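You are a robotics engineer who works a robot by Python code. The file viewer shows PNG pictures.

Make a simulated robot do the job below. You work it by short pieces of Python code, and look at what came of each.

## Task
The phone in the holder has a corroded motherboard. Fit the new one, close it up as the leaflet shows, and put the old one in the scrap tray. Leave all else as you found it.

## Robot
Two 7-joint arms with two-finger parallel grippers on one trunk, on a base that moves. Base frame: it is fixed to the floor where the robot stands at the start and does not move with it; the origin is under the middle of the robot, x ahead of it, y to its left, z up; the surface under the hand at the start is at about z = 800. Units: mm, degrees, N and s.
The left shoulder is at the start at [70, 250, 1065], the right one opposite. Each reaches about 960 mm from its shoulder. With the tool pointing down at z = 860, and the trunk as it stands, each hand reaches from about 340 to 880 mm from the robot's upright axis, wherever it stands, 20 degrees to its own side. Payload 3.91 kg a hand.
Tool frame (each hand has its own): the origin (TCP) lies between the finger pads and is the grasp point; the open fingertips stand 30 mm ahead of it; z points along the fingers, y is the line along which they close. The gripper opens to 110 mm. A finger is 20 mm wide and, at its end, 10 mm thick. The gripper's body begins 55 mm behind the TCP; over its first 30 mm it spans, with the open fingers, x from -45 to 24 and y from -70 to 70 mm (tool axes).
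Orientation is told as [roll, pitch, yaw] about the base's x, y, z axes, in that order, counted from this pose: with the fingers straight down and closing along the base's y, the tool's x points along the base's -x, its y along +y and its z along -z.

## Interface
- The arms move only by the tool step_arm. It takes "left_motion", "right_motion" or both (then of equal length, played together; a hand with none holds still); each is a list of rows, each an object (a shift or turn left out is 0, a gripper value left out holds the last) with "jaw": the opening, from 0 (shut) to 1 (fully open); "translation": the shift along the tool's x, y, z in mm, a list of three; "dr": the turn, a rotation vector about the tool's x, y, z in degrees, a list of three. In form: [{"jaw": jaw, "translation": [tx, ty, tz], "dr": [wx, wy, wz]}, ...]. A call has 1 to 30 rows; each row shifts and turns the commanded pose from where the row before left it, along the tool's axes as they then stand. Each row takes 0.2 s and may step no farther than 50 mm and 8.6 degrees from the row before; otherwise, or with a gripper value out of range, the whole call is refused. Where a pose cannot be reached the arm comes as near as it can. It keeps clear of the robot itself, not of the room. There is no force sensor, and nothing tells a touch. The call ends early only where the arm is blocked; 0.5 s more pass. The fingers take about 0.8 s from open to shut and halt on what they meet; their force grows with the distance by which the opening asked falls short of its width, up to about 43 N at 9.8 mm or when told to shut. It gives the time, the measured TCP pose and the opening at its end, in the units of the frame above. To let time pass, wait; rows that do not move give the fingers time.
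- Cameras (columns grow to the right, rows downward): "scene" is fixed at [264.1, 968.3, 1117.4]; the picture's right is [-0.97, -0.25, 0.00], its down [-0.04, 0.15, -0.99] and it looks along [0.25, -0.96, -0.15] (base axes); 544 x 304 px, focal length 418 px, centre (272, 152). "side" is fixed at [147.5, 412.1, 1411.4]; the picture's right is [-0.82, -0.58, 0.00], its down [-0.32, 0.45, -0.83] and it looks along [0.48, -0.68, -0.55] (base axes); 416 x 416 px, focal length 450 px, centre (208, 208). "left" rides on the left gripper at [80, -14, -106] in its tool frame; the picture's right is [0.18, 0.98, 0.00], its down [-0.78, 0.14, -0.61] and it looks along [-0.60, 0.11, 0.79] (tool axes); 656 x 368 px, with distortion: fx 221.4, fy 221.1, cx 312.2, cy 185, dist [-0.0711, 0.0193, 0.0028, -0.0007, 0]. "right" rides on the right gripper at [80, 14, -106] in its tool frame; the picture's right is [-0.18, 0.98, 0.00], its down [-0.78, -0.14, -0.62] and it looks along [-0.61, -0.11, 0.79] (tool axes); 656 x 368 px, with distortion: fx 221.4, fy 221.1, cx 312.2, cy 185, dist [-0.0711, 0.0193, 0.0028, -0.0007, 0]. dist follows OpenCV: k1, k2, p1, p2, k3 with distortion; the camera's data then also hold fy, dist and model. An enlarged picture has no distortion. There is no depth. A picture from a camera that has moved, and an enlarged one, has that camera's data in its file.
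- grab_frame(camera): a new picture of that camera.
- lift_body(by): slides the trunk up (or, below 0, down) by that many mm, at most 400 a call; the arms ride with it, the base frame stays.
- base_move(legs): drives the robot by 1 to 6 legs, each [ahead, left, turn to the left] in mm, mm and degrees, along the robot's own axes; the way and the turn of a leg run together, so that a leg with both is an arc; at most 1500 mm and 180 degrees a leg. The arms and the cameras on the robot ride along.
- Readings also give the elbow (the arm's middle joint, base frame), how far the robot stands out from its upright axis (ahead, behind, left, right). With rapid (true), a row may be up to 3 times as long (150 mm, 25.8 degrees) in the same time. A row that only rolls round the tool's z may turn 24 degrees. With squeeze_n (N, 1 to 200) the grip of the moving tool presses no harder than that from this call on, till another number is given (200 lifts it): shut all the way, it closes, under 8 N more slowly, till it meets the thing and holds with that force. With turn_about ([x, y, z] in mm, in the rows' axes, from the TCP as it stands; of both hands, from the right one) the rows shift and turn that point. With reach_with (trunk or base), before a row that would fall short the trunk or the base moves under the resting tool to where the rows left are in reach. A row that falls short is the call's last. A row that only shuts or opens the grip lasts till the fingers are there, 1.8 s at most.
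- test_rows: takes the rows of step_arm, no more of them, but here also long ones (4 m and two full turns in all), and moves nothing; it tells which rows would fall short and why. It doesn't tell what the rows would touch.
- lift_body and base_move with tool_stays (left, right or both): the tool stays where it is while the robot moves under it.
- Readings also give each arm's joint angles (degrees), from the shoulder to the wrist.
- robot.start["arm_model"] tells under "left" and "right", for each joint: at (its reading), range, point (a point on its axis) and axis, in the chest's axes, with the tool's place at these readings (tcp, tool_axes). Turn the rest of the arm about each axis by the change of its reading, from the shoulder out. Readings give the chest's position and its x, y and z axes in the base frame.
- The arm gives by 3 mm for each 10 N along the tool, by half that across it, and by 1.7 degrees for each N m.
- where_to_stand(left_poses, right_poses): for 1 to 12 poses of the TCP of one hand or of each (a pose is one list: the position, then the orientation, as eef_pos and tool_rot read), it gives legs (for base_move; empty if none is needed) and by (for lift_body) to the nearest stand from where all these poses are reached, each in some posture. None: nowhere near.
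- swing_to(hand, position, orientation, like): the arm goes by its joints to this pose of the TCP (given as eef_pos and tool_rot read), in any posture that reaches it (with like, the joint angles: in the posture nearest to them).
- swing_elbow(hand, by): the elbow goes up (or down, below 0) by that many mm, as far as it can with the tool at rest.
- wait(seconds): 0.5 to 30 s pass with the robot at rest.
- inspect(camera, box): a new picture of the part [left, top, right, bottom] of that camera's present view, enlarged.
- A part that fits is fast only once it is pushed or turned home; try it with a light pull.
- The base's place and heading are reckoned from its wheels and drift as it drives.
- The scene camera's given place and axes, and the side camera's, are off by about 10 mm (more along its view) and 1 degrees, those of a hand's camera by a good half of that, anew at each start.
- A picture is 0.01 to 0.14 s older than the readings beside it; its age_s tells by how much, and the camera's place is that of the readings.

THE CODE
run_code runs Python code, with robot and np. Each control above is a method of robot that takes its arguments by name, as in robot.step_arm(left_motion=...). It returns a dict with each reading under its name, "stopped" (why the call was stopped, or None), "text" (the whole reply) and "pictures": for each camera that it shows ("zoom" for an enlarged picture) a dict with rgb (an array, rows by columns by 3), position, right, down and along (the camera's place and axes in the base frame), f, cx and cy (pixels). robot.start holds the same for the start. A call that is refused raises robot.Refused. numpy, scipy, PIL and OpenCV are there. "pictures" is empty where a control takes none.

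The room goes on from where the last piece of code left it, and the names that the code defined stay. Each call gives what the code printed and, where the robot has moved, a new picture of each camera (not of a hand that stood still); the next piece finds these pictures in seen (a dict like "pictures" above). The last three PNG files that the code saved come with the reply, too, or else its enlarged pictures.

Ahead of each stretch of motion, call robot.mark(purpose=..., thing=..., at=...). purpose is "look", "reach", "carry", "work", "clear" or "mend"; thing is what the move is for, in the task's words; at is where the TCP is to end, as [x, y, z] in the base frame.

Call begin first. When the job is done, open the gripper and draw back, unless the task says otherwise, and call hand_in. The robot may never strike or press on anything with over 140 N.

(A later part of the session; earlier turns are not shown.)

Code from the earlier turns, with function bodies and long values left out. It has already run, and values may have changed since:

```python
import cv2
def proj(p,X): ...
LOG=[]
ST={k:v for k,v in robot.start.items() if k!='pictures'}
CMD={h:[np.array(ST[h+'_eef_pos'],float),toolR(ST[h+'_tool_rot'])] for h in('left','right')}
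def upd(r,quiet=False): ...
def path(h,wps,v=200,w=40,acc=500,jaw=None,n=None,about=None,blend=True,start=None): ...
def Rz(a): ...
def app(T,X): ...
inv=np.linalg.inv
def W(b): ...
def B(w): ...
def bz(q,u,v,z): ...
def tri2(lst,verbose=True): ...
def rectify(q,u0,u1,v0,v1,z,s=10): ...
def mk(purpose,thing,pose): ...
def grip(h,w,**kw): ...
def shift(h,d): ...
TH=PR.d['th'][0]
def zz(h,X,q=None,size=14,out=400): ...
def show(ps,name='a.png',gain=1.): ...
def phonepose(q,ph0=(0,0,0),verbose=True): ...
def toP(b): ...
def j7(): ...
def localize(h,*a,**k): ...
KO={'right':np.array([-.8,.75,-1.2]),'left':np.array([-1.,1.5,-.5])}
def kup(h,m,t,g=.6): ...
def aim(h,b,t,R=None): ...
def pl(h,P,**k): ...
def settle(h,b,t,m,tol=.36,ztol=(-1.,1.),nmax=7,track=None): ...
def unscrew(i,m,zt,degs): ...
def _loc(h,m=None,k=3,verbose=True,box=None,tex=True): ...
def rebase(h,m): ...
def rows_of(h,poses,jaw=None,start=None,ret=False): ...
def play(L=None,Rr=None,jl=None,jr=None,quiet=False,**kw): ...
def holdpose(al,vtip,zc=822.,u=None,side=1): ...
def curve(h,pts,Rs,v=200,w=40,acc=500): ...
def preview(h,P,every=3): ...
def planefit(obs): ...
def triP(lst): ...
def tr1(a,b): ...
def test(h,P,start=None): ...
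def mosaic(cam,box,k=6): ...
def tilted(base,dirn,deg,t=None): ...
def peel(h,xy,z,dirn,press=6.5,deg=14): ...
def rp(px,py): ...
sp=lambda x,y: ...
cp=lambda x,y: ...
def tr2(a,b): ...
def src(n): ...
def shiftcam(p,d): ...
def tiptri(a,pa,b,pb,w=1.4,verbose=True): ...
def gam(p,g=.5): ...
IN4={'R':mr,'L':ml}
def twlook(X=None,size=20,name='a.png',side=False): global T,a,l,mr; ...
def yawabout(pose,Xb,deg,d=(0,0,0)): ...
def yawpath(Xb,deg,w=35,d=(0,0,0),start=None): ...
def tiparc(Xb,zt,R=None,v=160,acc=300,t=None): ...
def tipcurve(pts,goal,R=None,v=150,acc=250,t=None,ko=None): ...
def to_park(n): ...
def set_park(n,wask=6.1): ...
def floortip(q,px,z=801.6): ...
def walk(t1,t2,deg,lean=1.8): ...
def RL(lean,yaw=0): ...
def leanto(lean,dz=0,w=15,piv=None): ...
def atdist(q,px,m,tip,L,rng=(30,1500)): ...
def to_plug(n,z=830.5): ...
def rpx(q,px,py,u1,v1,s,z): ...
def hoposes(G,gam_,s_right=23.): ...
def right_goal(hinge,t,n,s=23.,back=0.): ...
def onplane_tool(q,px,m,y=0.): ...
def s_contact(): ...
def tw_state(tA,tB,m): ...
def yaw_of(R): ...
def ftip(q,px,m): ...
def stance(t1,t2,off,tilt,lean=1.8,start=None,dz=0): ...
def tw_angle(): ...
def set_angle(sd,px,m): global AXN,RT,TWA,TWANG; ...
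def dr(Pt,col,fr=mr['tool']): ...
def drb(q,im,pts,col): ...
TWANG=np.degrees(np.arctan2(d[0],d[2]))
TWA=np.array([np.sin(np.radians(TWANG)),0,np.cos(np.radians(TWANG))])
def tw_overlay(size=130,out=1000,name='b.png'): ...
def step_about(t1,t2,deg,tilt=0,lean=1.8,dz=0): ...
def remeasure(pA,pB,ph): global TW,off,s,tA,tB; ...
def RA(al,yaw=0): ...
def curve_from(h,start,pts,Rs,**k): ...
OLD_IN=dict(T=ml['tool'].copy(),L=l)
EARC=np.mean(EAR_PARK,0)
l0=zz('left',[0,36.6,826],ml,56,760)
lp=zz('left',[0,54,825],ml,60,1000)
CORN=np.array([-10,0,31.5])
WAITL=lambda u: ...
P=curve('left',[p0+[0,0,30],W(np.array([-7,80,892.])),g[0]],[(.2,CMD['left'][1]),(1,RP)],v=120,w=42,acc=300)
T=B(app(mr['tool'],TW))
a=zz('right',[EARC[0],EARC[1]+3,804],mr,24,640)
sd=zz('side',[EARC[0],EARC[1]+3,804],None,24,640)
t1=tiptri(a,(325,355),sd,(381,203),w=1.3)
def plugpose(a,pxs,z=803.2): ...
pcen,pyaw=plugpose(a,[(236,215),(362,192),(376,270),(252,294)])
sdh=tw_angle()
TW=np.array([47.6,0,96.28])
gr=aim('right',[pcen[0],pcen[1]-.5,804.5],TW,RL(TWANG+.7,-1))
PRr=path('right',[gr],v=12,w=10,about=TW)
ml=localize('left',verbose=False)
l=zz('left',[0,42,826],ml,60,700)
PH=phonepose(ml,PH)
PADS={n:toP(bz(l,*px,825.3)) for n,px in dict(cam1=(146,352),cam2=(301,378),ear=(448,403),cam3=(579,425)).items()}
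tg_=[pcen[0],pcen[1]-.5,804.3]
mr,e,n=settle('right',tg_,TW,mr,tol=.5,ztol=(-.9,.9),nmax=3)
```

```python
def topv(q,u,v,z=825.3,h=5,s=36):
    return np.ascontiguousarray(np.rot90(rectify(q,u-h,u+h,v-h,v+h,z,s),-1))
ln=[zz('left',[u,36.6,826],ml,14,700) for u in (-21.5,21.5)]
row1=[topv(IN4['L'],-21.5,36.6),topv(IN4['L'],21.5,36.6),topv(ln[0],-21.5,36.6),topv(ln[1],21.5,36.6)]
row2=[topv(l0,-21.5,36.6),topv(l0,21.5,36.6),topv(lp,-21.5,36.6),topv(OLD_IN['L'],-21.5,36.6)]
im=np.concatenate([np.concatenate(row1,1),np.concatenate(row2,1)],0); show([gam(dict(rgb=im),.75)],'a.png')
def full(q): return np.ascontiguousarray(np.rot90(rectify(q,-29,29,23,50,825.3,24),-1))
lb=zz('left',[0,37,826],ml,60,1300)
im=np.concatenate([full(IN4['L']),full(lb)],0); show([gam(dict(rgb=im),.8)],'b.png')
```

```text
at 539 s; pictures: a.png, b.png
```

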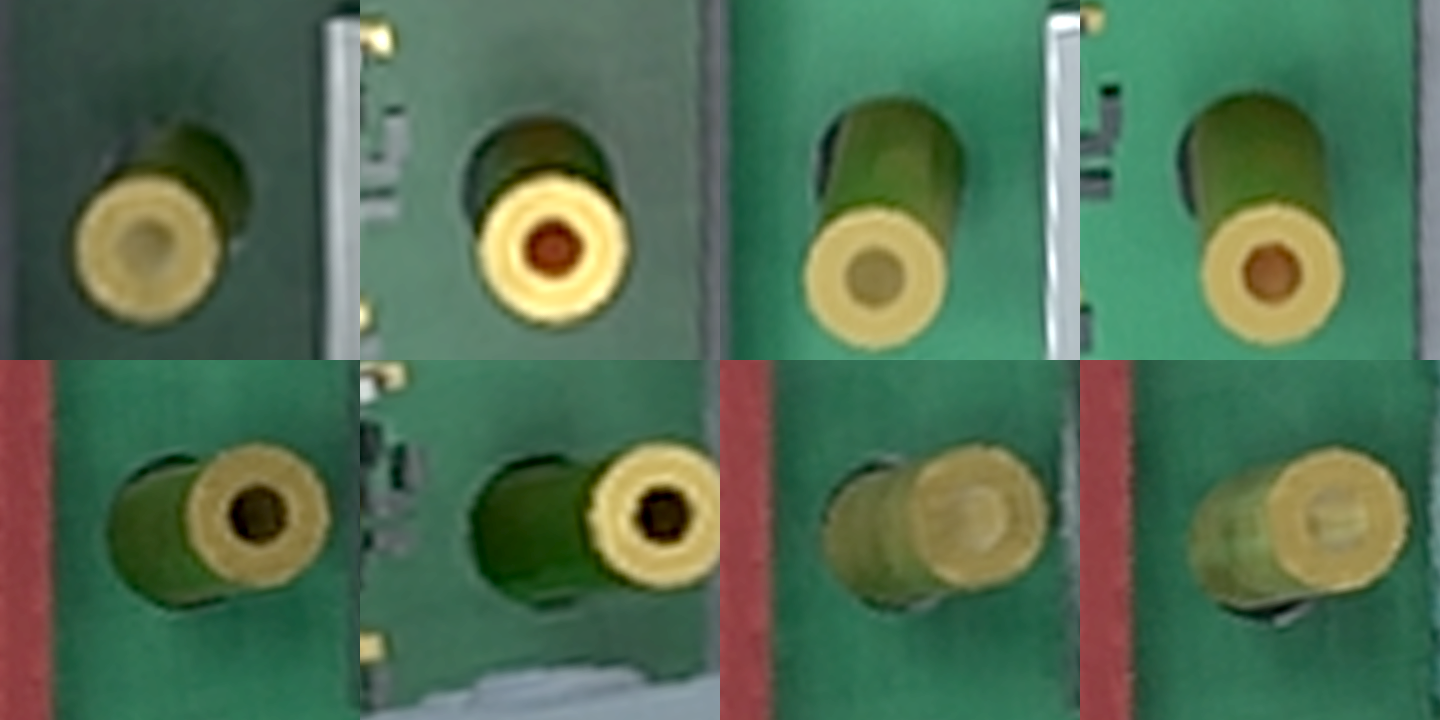

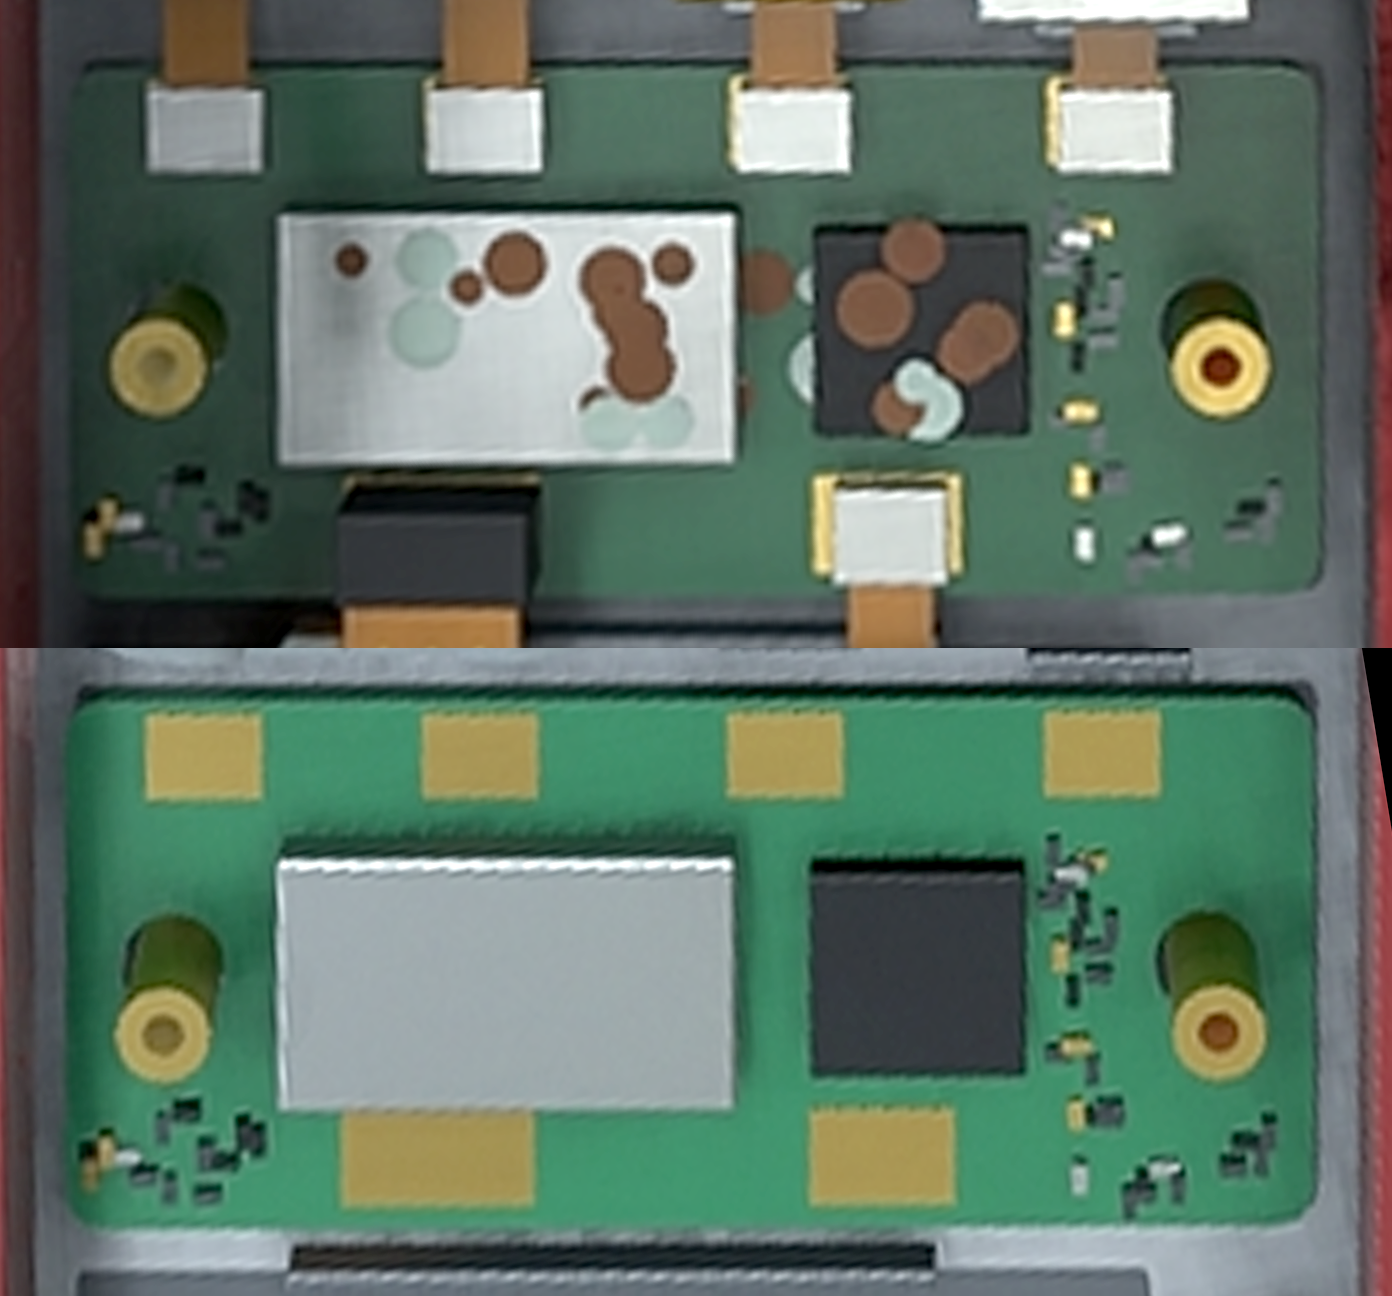

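```python
qz=mosaic('scene',[86,108,232,228],6); print(qz['rgb'].shape)
im=qz['rgb']; show([cv2.resize(im,None,fx=1.6,fy=1.6,interpolation=cv2.INTER_CUBIC)],'a.png')
qy=mosaic('side',[0,92,182,302],6); print(qy['rgb'].shape); show([qy['rgb']],'b.png')
```

```text
(785, 983, 3)
(1362, 1116, 3)
at 539 s; pictures: a.png, b.png
```

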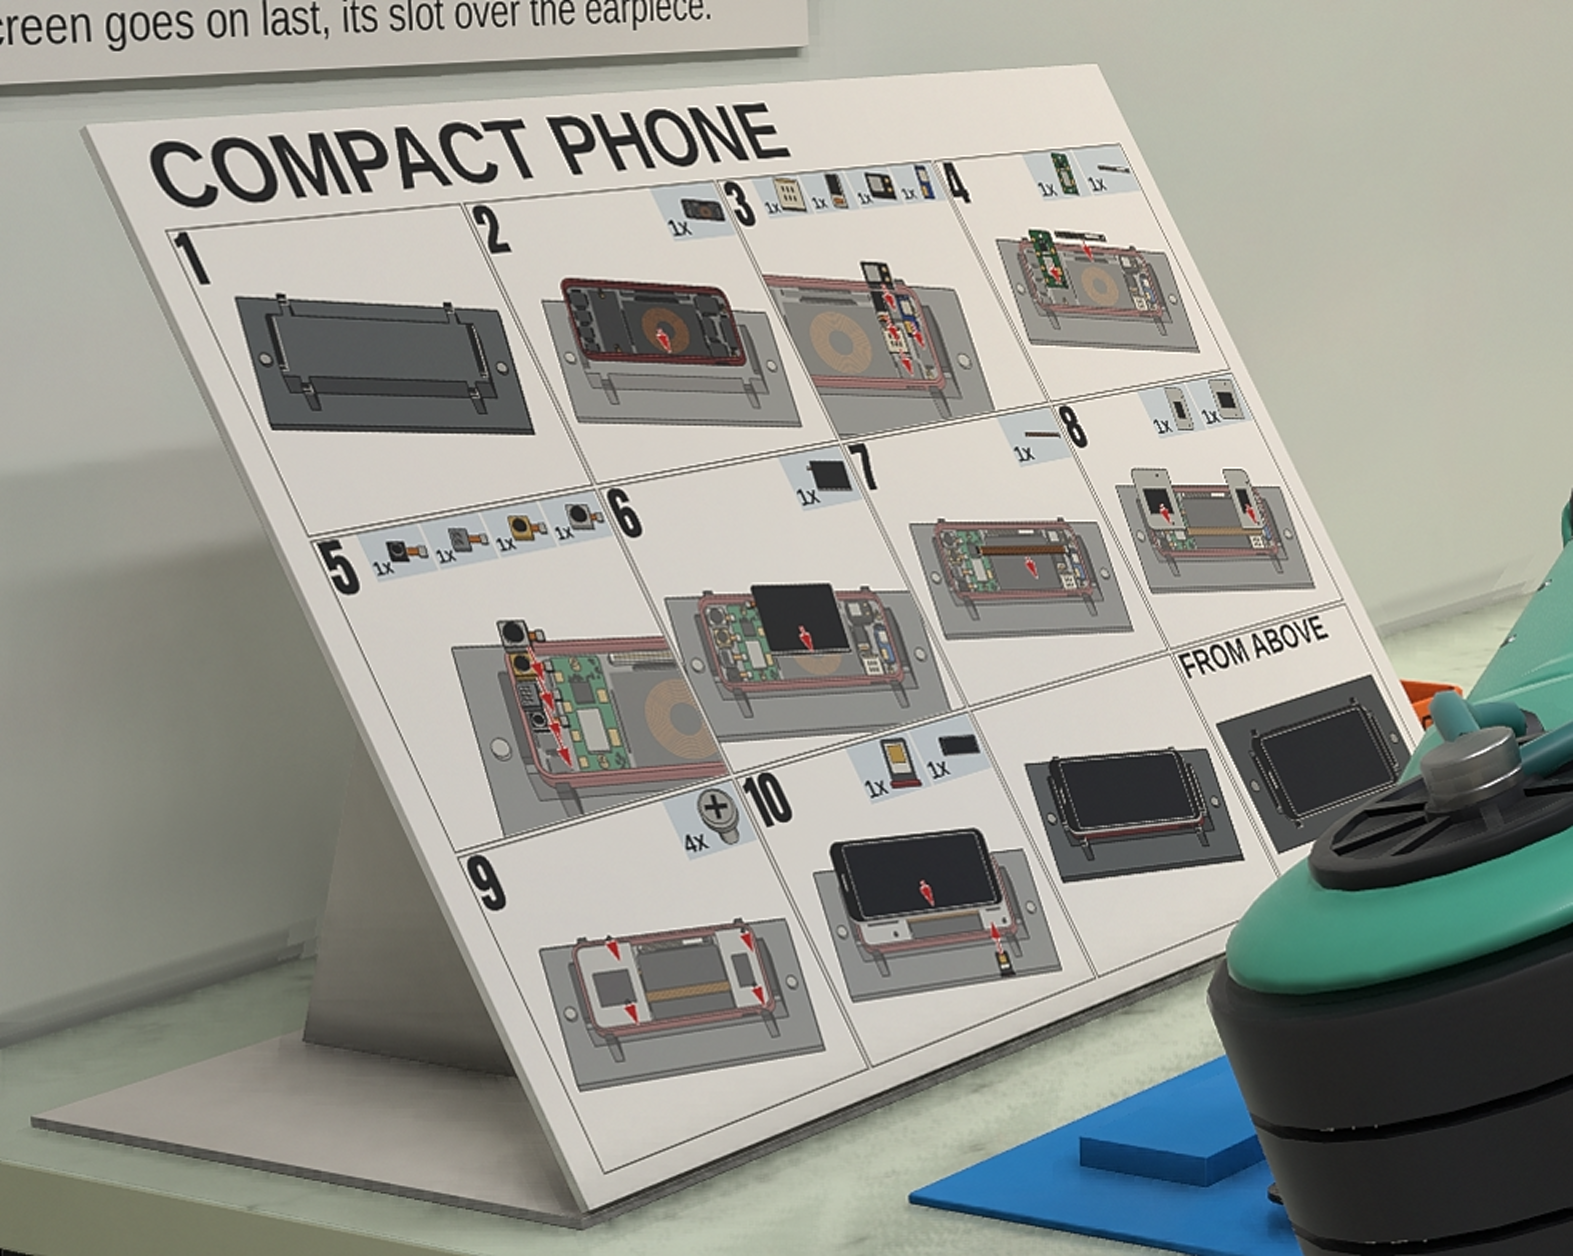

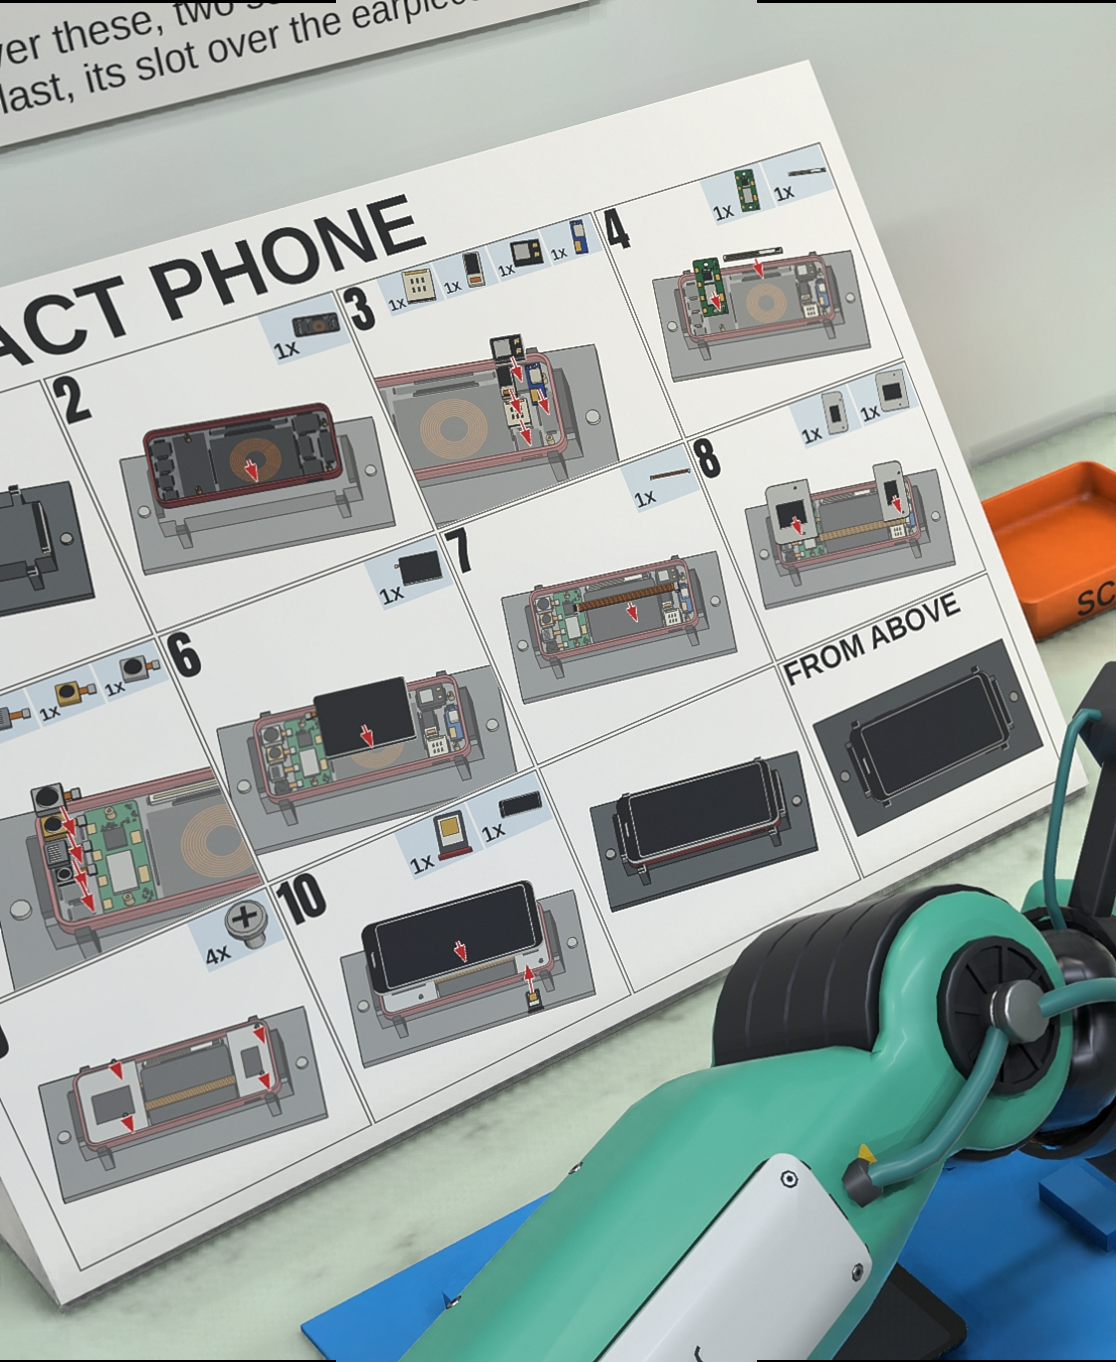

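```python
mk('reach','earpiece',CMD['right'])
grip('right',3.5)
twlook([EARC[0],EARC[1],803],20); sd=tw_angle(); show([sd['rgb']],'b.png')
```

```text
right t 540.8 pos [ 436.6 -404.3  910.7] rot [0.1, -35.4, 77.4] w 1.2 err [-2.2 -0.5  0.9] [-0.33  0.15 -0.16] q [-46.3, 104.7, 40.1, 114.2, -51.9, 59.9, 116.7]
T [ -22.29 -140.89  803.97] w 1.2 t 540.8
at 541 s; pictures: scene, side, a.png, b.png
```

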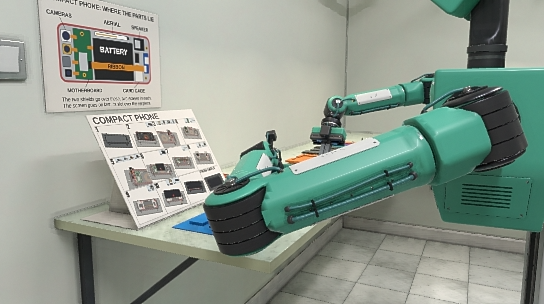

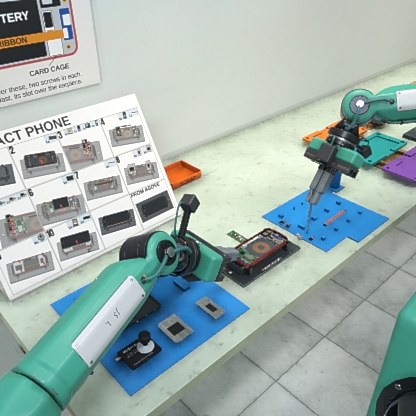

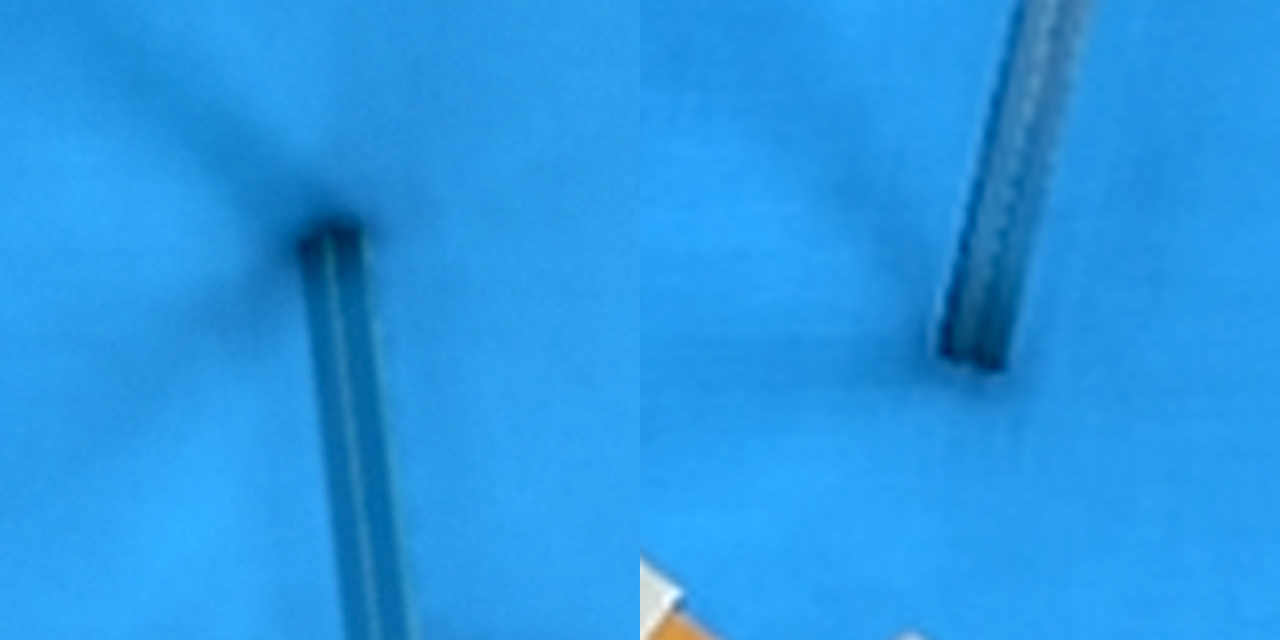

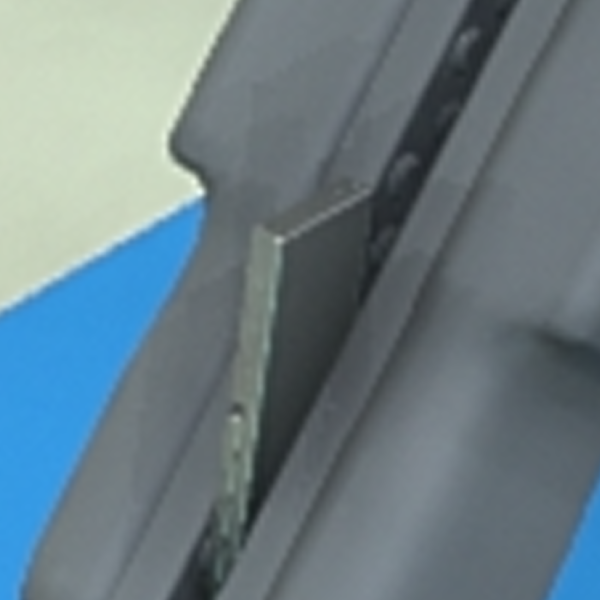

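```python
r=robot.grab_frame(camera='right'); print({k:v for k,v in r.items() if 'width' in k or k=='time_s'}); print(r['text'][:600])
print(LOG[-1]['st']['text'][:900]); 
a=zz('right',[-15,-128,802],mr,70,700); l=zz('left',[-15,-128,802],ml,70,700); show([gam(a,.8),gam(l,.8)],'a.png')
```

```text
{}
taken
time_s: 540.8
left_eef_pos: [503.8, -149.8, 873.5]
left_tool_rot: [0.5, 62.0, 78.8]
left_width: 0.0
left_joint angles: [68.1, 30.8, -78.3, 106.3, -77.7, 38.8, -34.5]
left_elbow: [455.0, 380.0, 936.3]
right_eef_pos: [436.6, -404.3, 910.7]
right_tool_rot: [0.1, -35.4, 77.4]
right_width: 1.2
right_joint angles: [-46.3, 104.7, 40.1, 114.2, -51.9, 59.9, 116.7]
right_elbow: [71.5, -649.3, 1133.7]
right joints allow a turn about the tool's z of: [110.0, -290.0]
trunk travel left (down, up): [-500.0, 440.0]
robot x, y, heading: [-0.2, -3.2, -8.3]
stands out: [589.0, 290.0, 510.0, 715.0]
chest position: [3.6, -1.8, 1065.4]
chest axes: [[0.9902, -0.14, -0.0034], [0.14, 0.9902, 0.0012], [0.0032, -0.0017, 1.0]]
at 541 s; pictures: a.png
```

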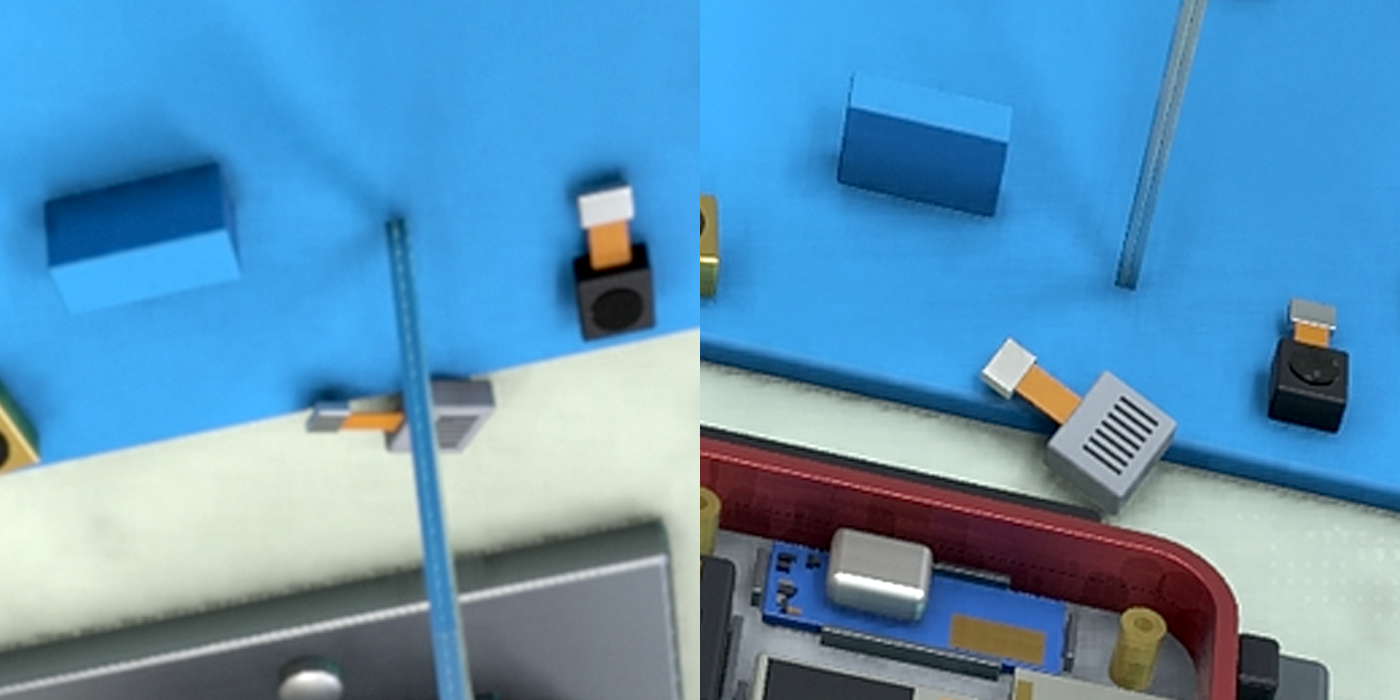

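```python
Xp=B(app(mr['tool'],np.array([10,0,24.])))
j1=zz('right',Xp,mr,16,500); j2=zz('left',B(app(mr['tool'],np.array([-10,0,24.]))),ml,16,500); j3=zz('side',B(app(mr['tool'],np.array([-10,0,20.]))),None,24,500)
im=j1['rgb'].copy()
for y in (-1,-.5,0,.5,1):
    q=np.array([proj(j1,app(mr['tool'],np.array([10,y,z]))) for z in (10,30.)]); cv2.polylines(im,[np.round(q*16).astype(np.int32)],False,(255,0,0),1,cv2.LINE_AA,4) if y in(-1,1) else None
show([gam(dict(rgb=im),.6),gam(j2,.6),gam(j3,.7)],'b.png')
Xe=[-16,-121,802.5]
a=zz('right',Xe,mr,28,500); l=zz('left',Xe,ml,28,500); sd=zz('side',Xe,None,28,500); show([gam(a,.8),gam(l,.8),gam(sd,.8)],'a.png')
```

```text
at 541 s; pictures: b.png, a.png
```

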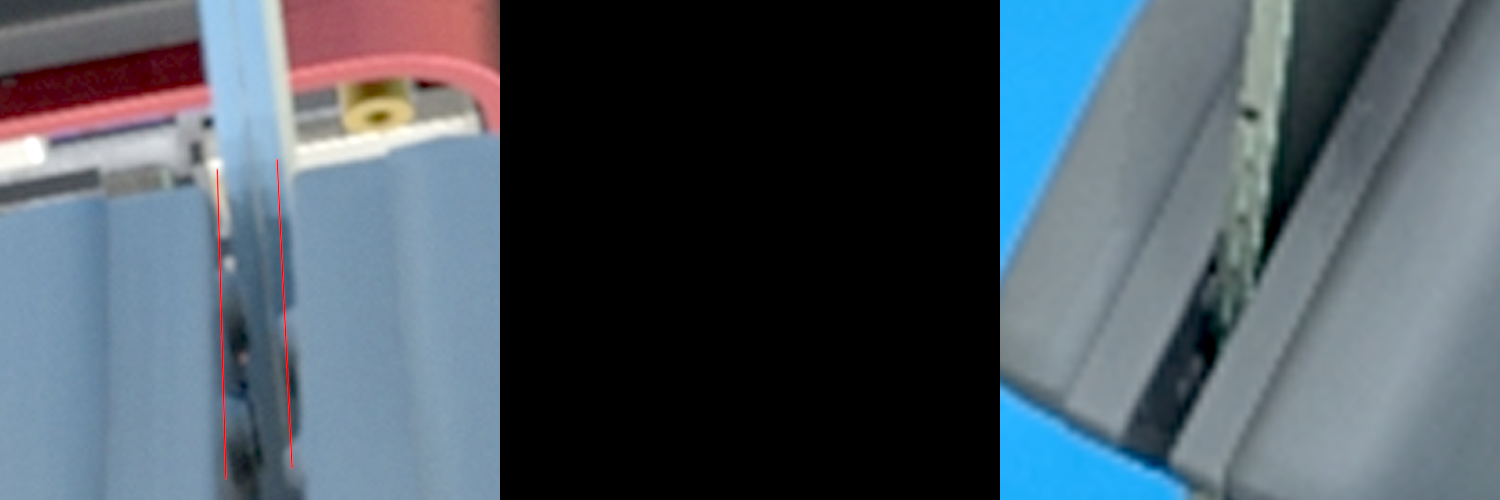

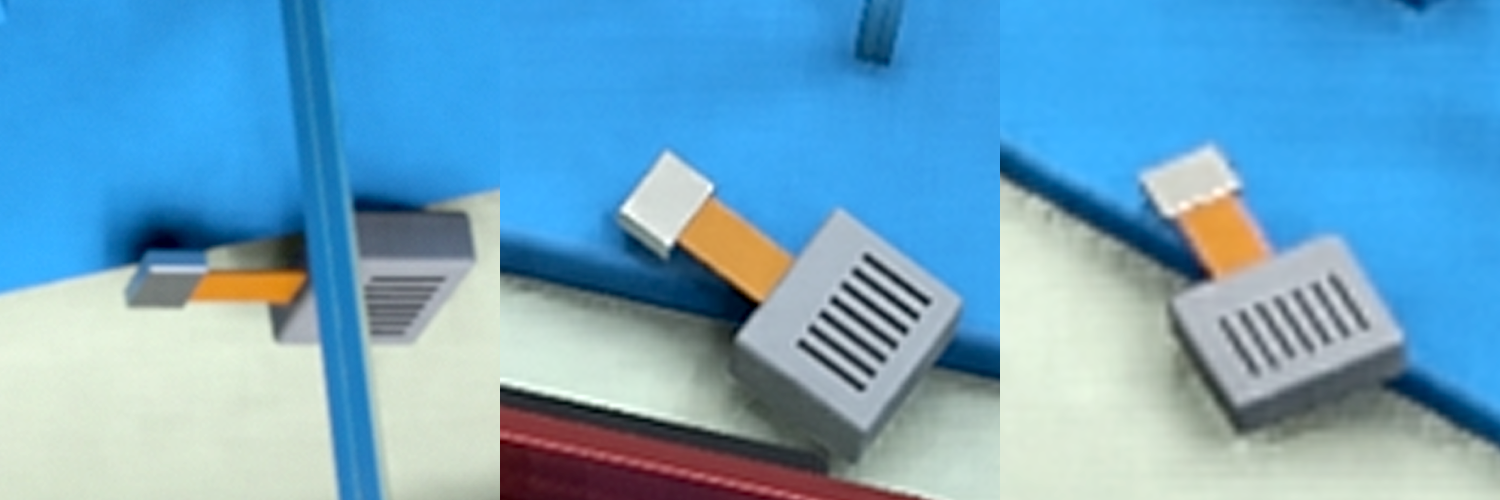

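```python
EP=np.array([B(tri2([(a,*pa),(l,*pb)])) for pa,pb in [((145,265),(168,151)),((206,265),(216,187)),((185,306),(166,248)),((127,305),(117,211))]])
EB=np.array([B(tri2([(a,*pa),(l,*pb)])) for pa,pb in [((474,259),(464,299)),((412,342),(362,433)),((279,341),(233,344))]])
r=robot.wait(seconds=0.5); upd(r); print(ST['right_width'],ST['time_s'])
mr=localize('right',verbose=False)
j1b=zz('right',B(app(mr['tool'],np.array([10,0,24.]))),mr,16,500); a2=zz('right',[-22,-141,802],mr,16,500); show([gam(j1,.6),gam(j1b,.6),gam(a2,.8)],'b.png')
```

```text
B [ -10.51 -124.2   804.89] miss [0.07, 0.07]
B [ -13.58 -122.75  804.44] miss [0.06, 0.06]
B [ -11.45 -118.58  803.2 ] miss [0.23, 0.23]
B [  -8.42 -120.09  803.64] miss [0.19, 0.19]
B [ -28.14 -118.57  804.09] miss [0.09, 0.09]
B [ -23.52 -109.76  801.31] miss [0.13, 0.13]
B [ -15.91 -113.26  802.3 ] miss [0.32, 0.32]
4.0 541.3
at 541 s; pictures: scene, side, b.png
```

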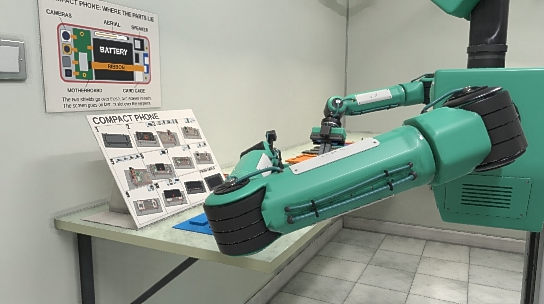

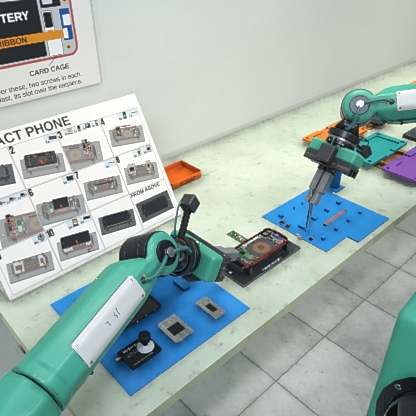

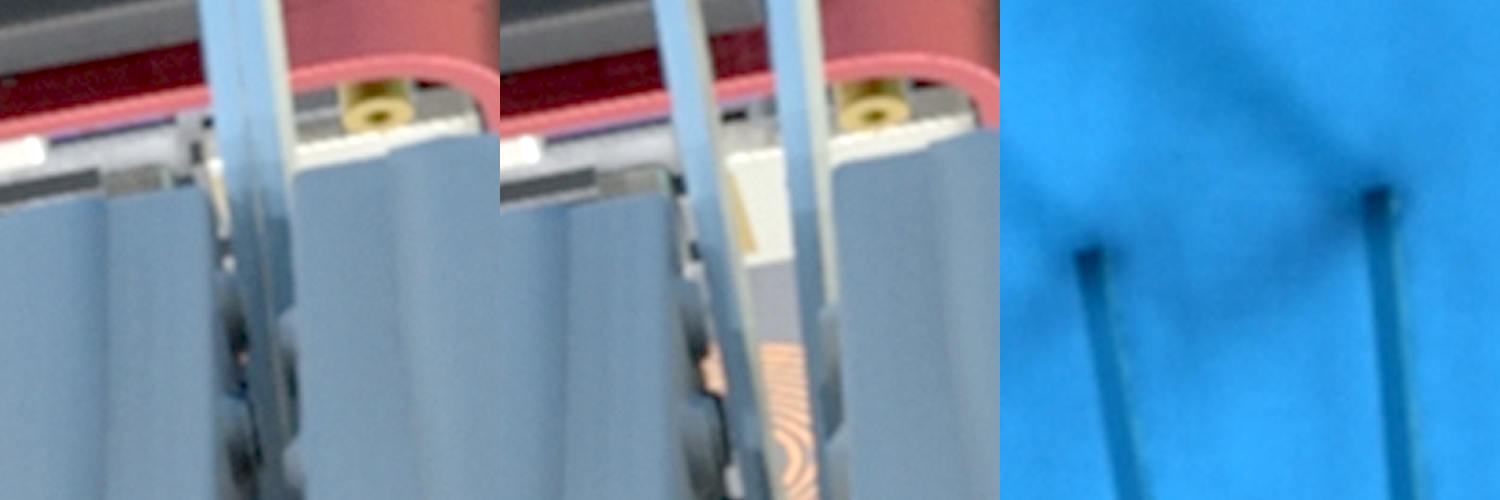

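```python
prev=None
for e in LOG:
    s_=e['st']
    if prev is not None:
        ps_=prev['st']
        for h in ('left','right'):
            dw=s_[h+'_width']-ps_[h+'_width']; mv=np.linalg.norm(e['cmd'][h][0]-prev['cmd'][h][0])+np.linalg.norm(e['cmd'][h][1]-prev['cmd'][h][1])
            o='left' if h=='right' else 'right'; mo=np.linalg.norm(e['cmd'][o][0]-prev['cmd'][o][0])
            if abs(dw)>0.05 and mv<.05 and mo<.05: print(h,s_['time_s'],'dt',round(s_['time_s']-ps_['time_s'],2),ps_[h+'_width'],'->',s_[h+'_width'])
    prev=e
```

```text
left 6.2 dt 0.6 30.2 -> 18.3
right 19.5 dt 0.9 69.8 -> 58.9
right 39.3 dt 0.8 25.9 -> 12.8
right 253.8 dt 0.6 12.8 -> 30.2
right 260.0 dt 0.8 70.1 -> 58.5
right 292.6 dt 5.2 80.5 -> 59.3
left 325.8 dt 0.7 18.3 -> 36.1
left 331.1 dt 0.8 70.0 -> 58.7
right 334.2 dt 1.2 21.0 -> 1.0
right 346.0 dt 5.1 1.0 -> 8.4
right 347.6 dt 1.0 8.4 -> 4.2
right 354.5 dt 1.0 4.2 -> 5.7
right 354.9 dt 0.4 5.7 -> 7.3
right 357.9 dt 1.4 7.2 -> 4.6
right 358.9 dt 1.0 4.6 -> 4.1
right 363.5 dt 1.1 6.0 -> 4.4
right 369.8 dt 1.1 4.4 -> 1.3
right 374.4 dt 1.4 1.3 -> 5.0
right 376.1 dt 1.0 5.0 -> 3.0
right 380.9 dt 0.8 3.0 -> 5.7
right 384.3 dt 0.6 5.7 -> 1.7
right 386.8 dt 0.8 1.5 -> 3.6
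right 391.0 dt 0.6 3.2 -> 1.3
right 394.9 dt 0.6 1.5 -> 5.1
left 399.4 dt 0.6 58.7 -> 72.3
left 404.2 dt 0.7 17.5 -> 8.4
left 412.8 dt 1.0 8.4 -> 8.8
right 412.8 dt 1.0 13.4 -> 1.1
left 413.4 dt 0.6 8.8 -> 23.7
right 414.0 dt 0.6 1.1 -> 1.2
left 417.9 dt 1.0 68.0 -> 58.4
right 423.5 dt 1.0 1.2 -> 3.4
right 424.6 dt 0.5 3.4 -> 1.8
right 429.3 dt 0.6 1.8 -> 3.4
right 431.9 dt 1.1 3.4 -> 1.8
right 433.1 dt 1.2 1.8 -> 1.7
right 435.0 dt 1.9 1.7 -> 3.7
right 445.8 dt 1.0 3.7 -> 1.8
right 446.3 dt 0.5 1.8 -> 1.2
right 450.7 dt 1.0 1.2 -> 3.4
right 452.1 dt 0.5 3.4 -> 1.6
right 457.2 dt 0.6 1.6 -> 3.3
right 462.0 dt 1.1 3.3 -> 1.8
right 462.6 dt 0.6 1.8 -> 1.3
right 467.1 dt 1.2 1.3 -> 3.7
right 468.3 dt 0.6 3.7 -> 1.0
right 469.2 dt 0.9 1.0 -> 4.2
right 472.7 dt 1.3 14.1 -> 3.4
right 473.7 dt 0.6 3.4 -> 1.1
right 477.2 dt 0.7 1.1 -> 2.8
right 478.1 dt 0.9 2.8 -> 2.2
right 478.6 dt 0.5 2.2 -> 1.4
right 484.3 dt 0.7 1.4 -> 3.4
right 488.8 dt 0.5 3.4 -> 1.2
left 490.1 dt 0.6 58.4 -> 72.6
left 495.2 dt 0.6 28.3 -> 18.3
left 509.5 dt 0.5 18.3 -> 30.3
left 516.4 dt 1.0 17.5 -> 9.5
left 521.0 dt 0.6 9.5 -> 16.5
left 525.5 dt 1.0 16.4 -> 9.7
left 532.3 dt 0.6 9.7 -> 14.6
left 533.9 dt 0.7 14.6 -> 0.0
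right 541.3 dt 0.5 1.2 -> 4.0
at 541 s; pictures: none, as the robot has not moved
```

```python
a=a2; sd=tw_angle(); show([sd['rgb']],'b.png')
tA=ftip(a,(89,251),mr); tB=ftip(a,(377,188),mr); print(tA,tB); TW=app(inv(mr['tool']),W((tA+tB)/2)); print(TW); TW[1]=0
s,g_,off=tw_state(tA,tB,mr)
g=shift('right',[0,0,-2.5]); mk('mend','earpiece',g); pl('right',path('right',[g],v=12))
grip('right',0,squeeze_n=200)
twlook([-22,-141,802],20); sd=tw_angle(); show([sd['rgb']],'b.png')
```

```text
[ -16.93896688 -141.21843601  801.52345118] [ -26.32841662 -141.19311329  801.52290604]
[49.47491415 -0.89301741 97.87530932]
s 25.3 gap 8.4 N 0.218 w 4.02 pad-tips [-0.6  0.3 83.4]
right t 542.6 pos [ 437.5 -405.6  908.4] rot [0.3, -35.5, 77.3] w 1.1 err [-1.3 -1.8  1.1] [-0.2   0.28 -0.14] q [-46.5, 104.8, 40.0, 114.0, -51.8, 59.6, 116.4]
T [ -21.82 -141.67  799.44] w 1.1 t 542.6
at 543 s; pictures: scene, side, a.png, b.png
```

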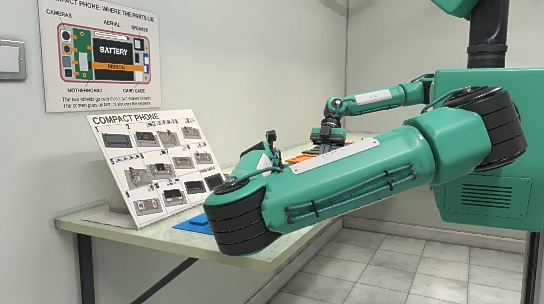

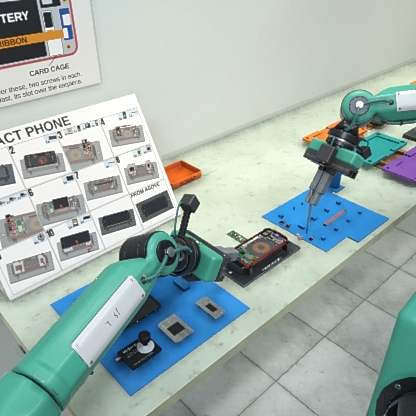

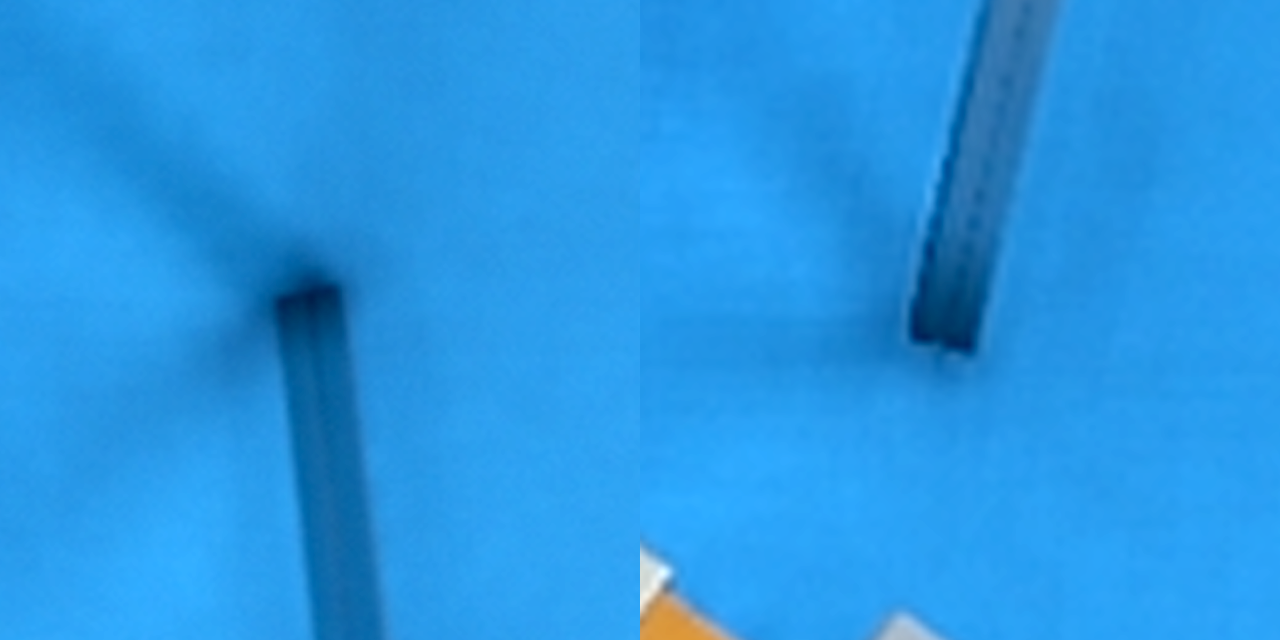

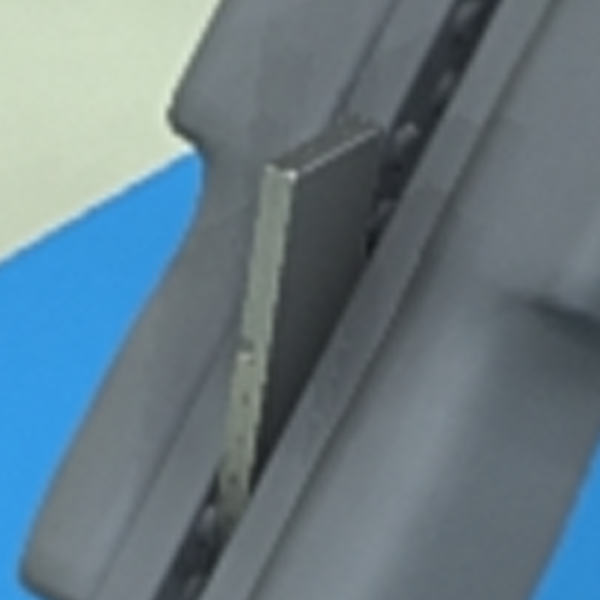

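```python
t1=tiptri(a,(308,296),l,(303,346),w=1.3); TW=app(inv(mr['tool']),W(t1)); print(TW); set_angle(sd,(280,170),mr)
kup('right',mr,TW,.5); print(KO['right'])
P,g=tipcurve([[t1[0],t1[1],813],[-15.7,-108.3,813]],[-15.7,-108.3,801.3],R=RL(TWANG+.3),v=50,acc=200)
print([B(p+R@TW).round(1).tolist() for p,R in P])
mk('mend','earpiece',g)
if test('right',P):
    pl('right',P); twlook([-18,-114,801.5],26)
```

```text
B [ -21.69 -140.93  801.55] miss [0.08, 0.08]
[47.64554648 -0.11375615 96.58652479]
heel [-22.9   0.    1.9] L 118.1 angle 34.5 s 27.7 axis x 1.8
[ 0.55651118 -0.77902773  0.53934296]
[[-22.1, -139.5, 804.4], [-21.5, -135.9, 811.9], [-19.9, -127.4, 812.6], [-18.4, -118.9, 812.6], [-16.8, -110.5, 811.8], [-16.3, -107.5, 804.2], [-16.3, -107.5, 800.8]]
every row is in reach
T [ -15.87 -107.94  801.46] w 1.1 t 544.3
at 544 s; pictures: scene, right, side, a.png
```

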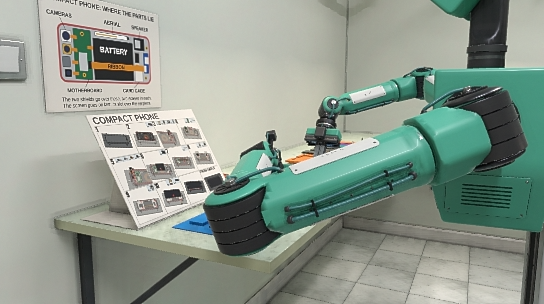

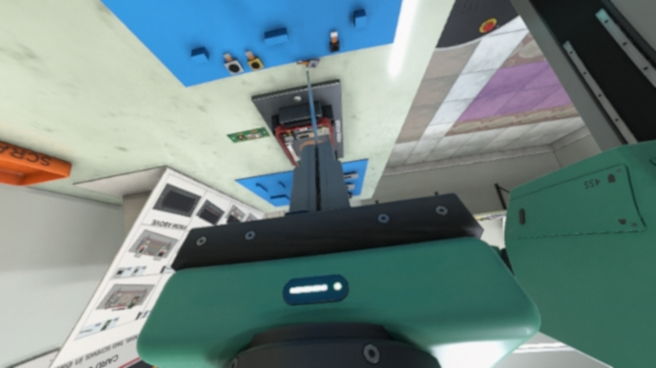

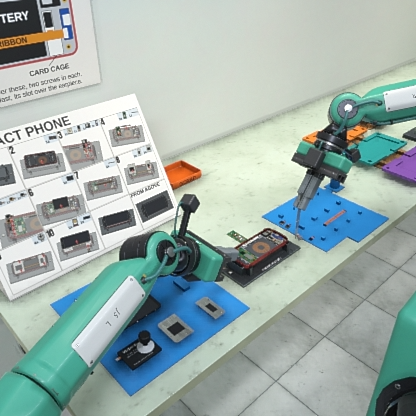

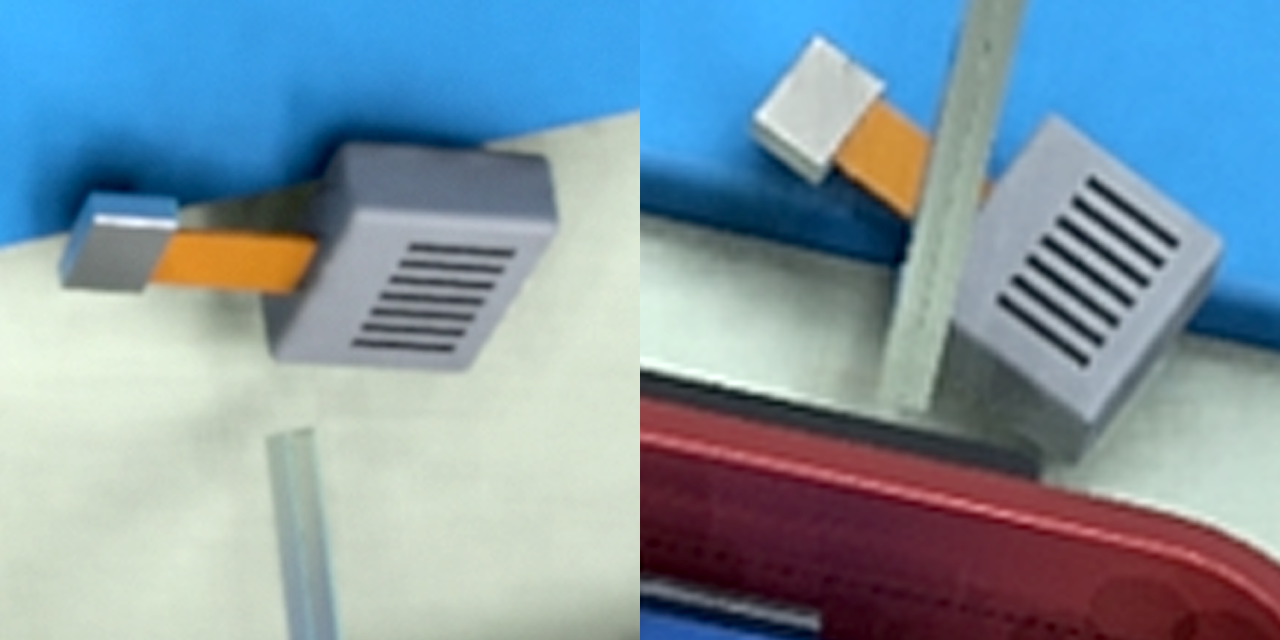

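```python
kup('right',mr,TW,.6)
wp=[aim('right',p,TW) for p in ([-17.0,-111.0,800.3],[-19.0,-115.3,800.8],[-21.2,-120.0,802.2])]
mk('mend','earpiece',wp[-1]); pl('right',path('right',wp,v=11,acc=60))
twlook([-19,-124,802.5],30)
```

```text
T [ -20.82 -120.24  801.67] w 1.1 t 546.0
at 546 s; pictures: scene, right, side, a.png
```

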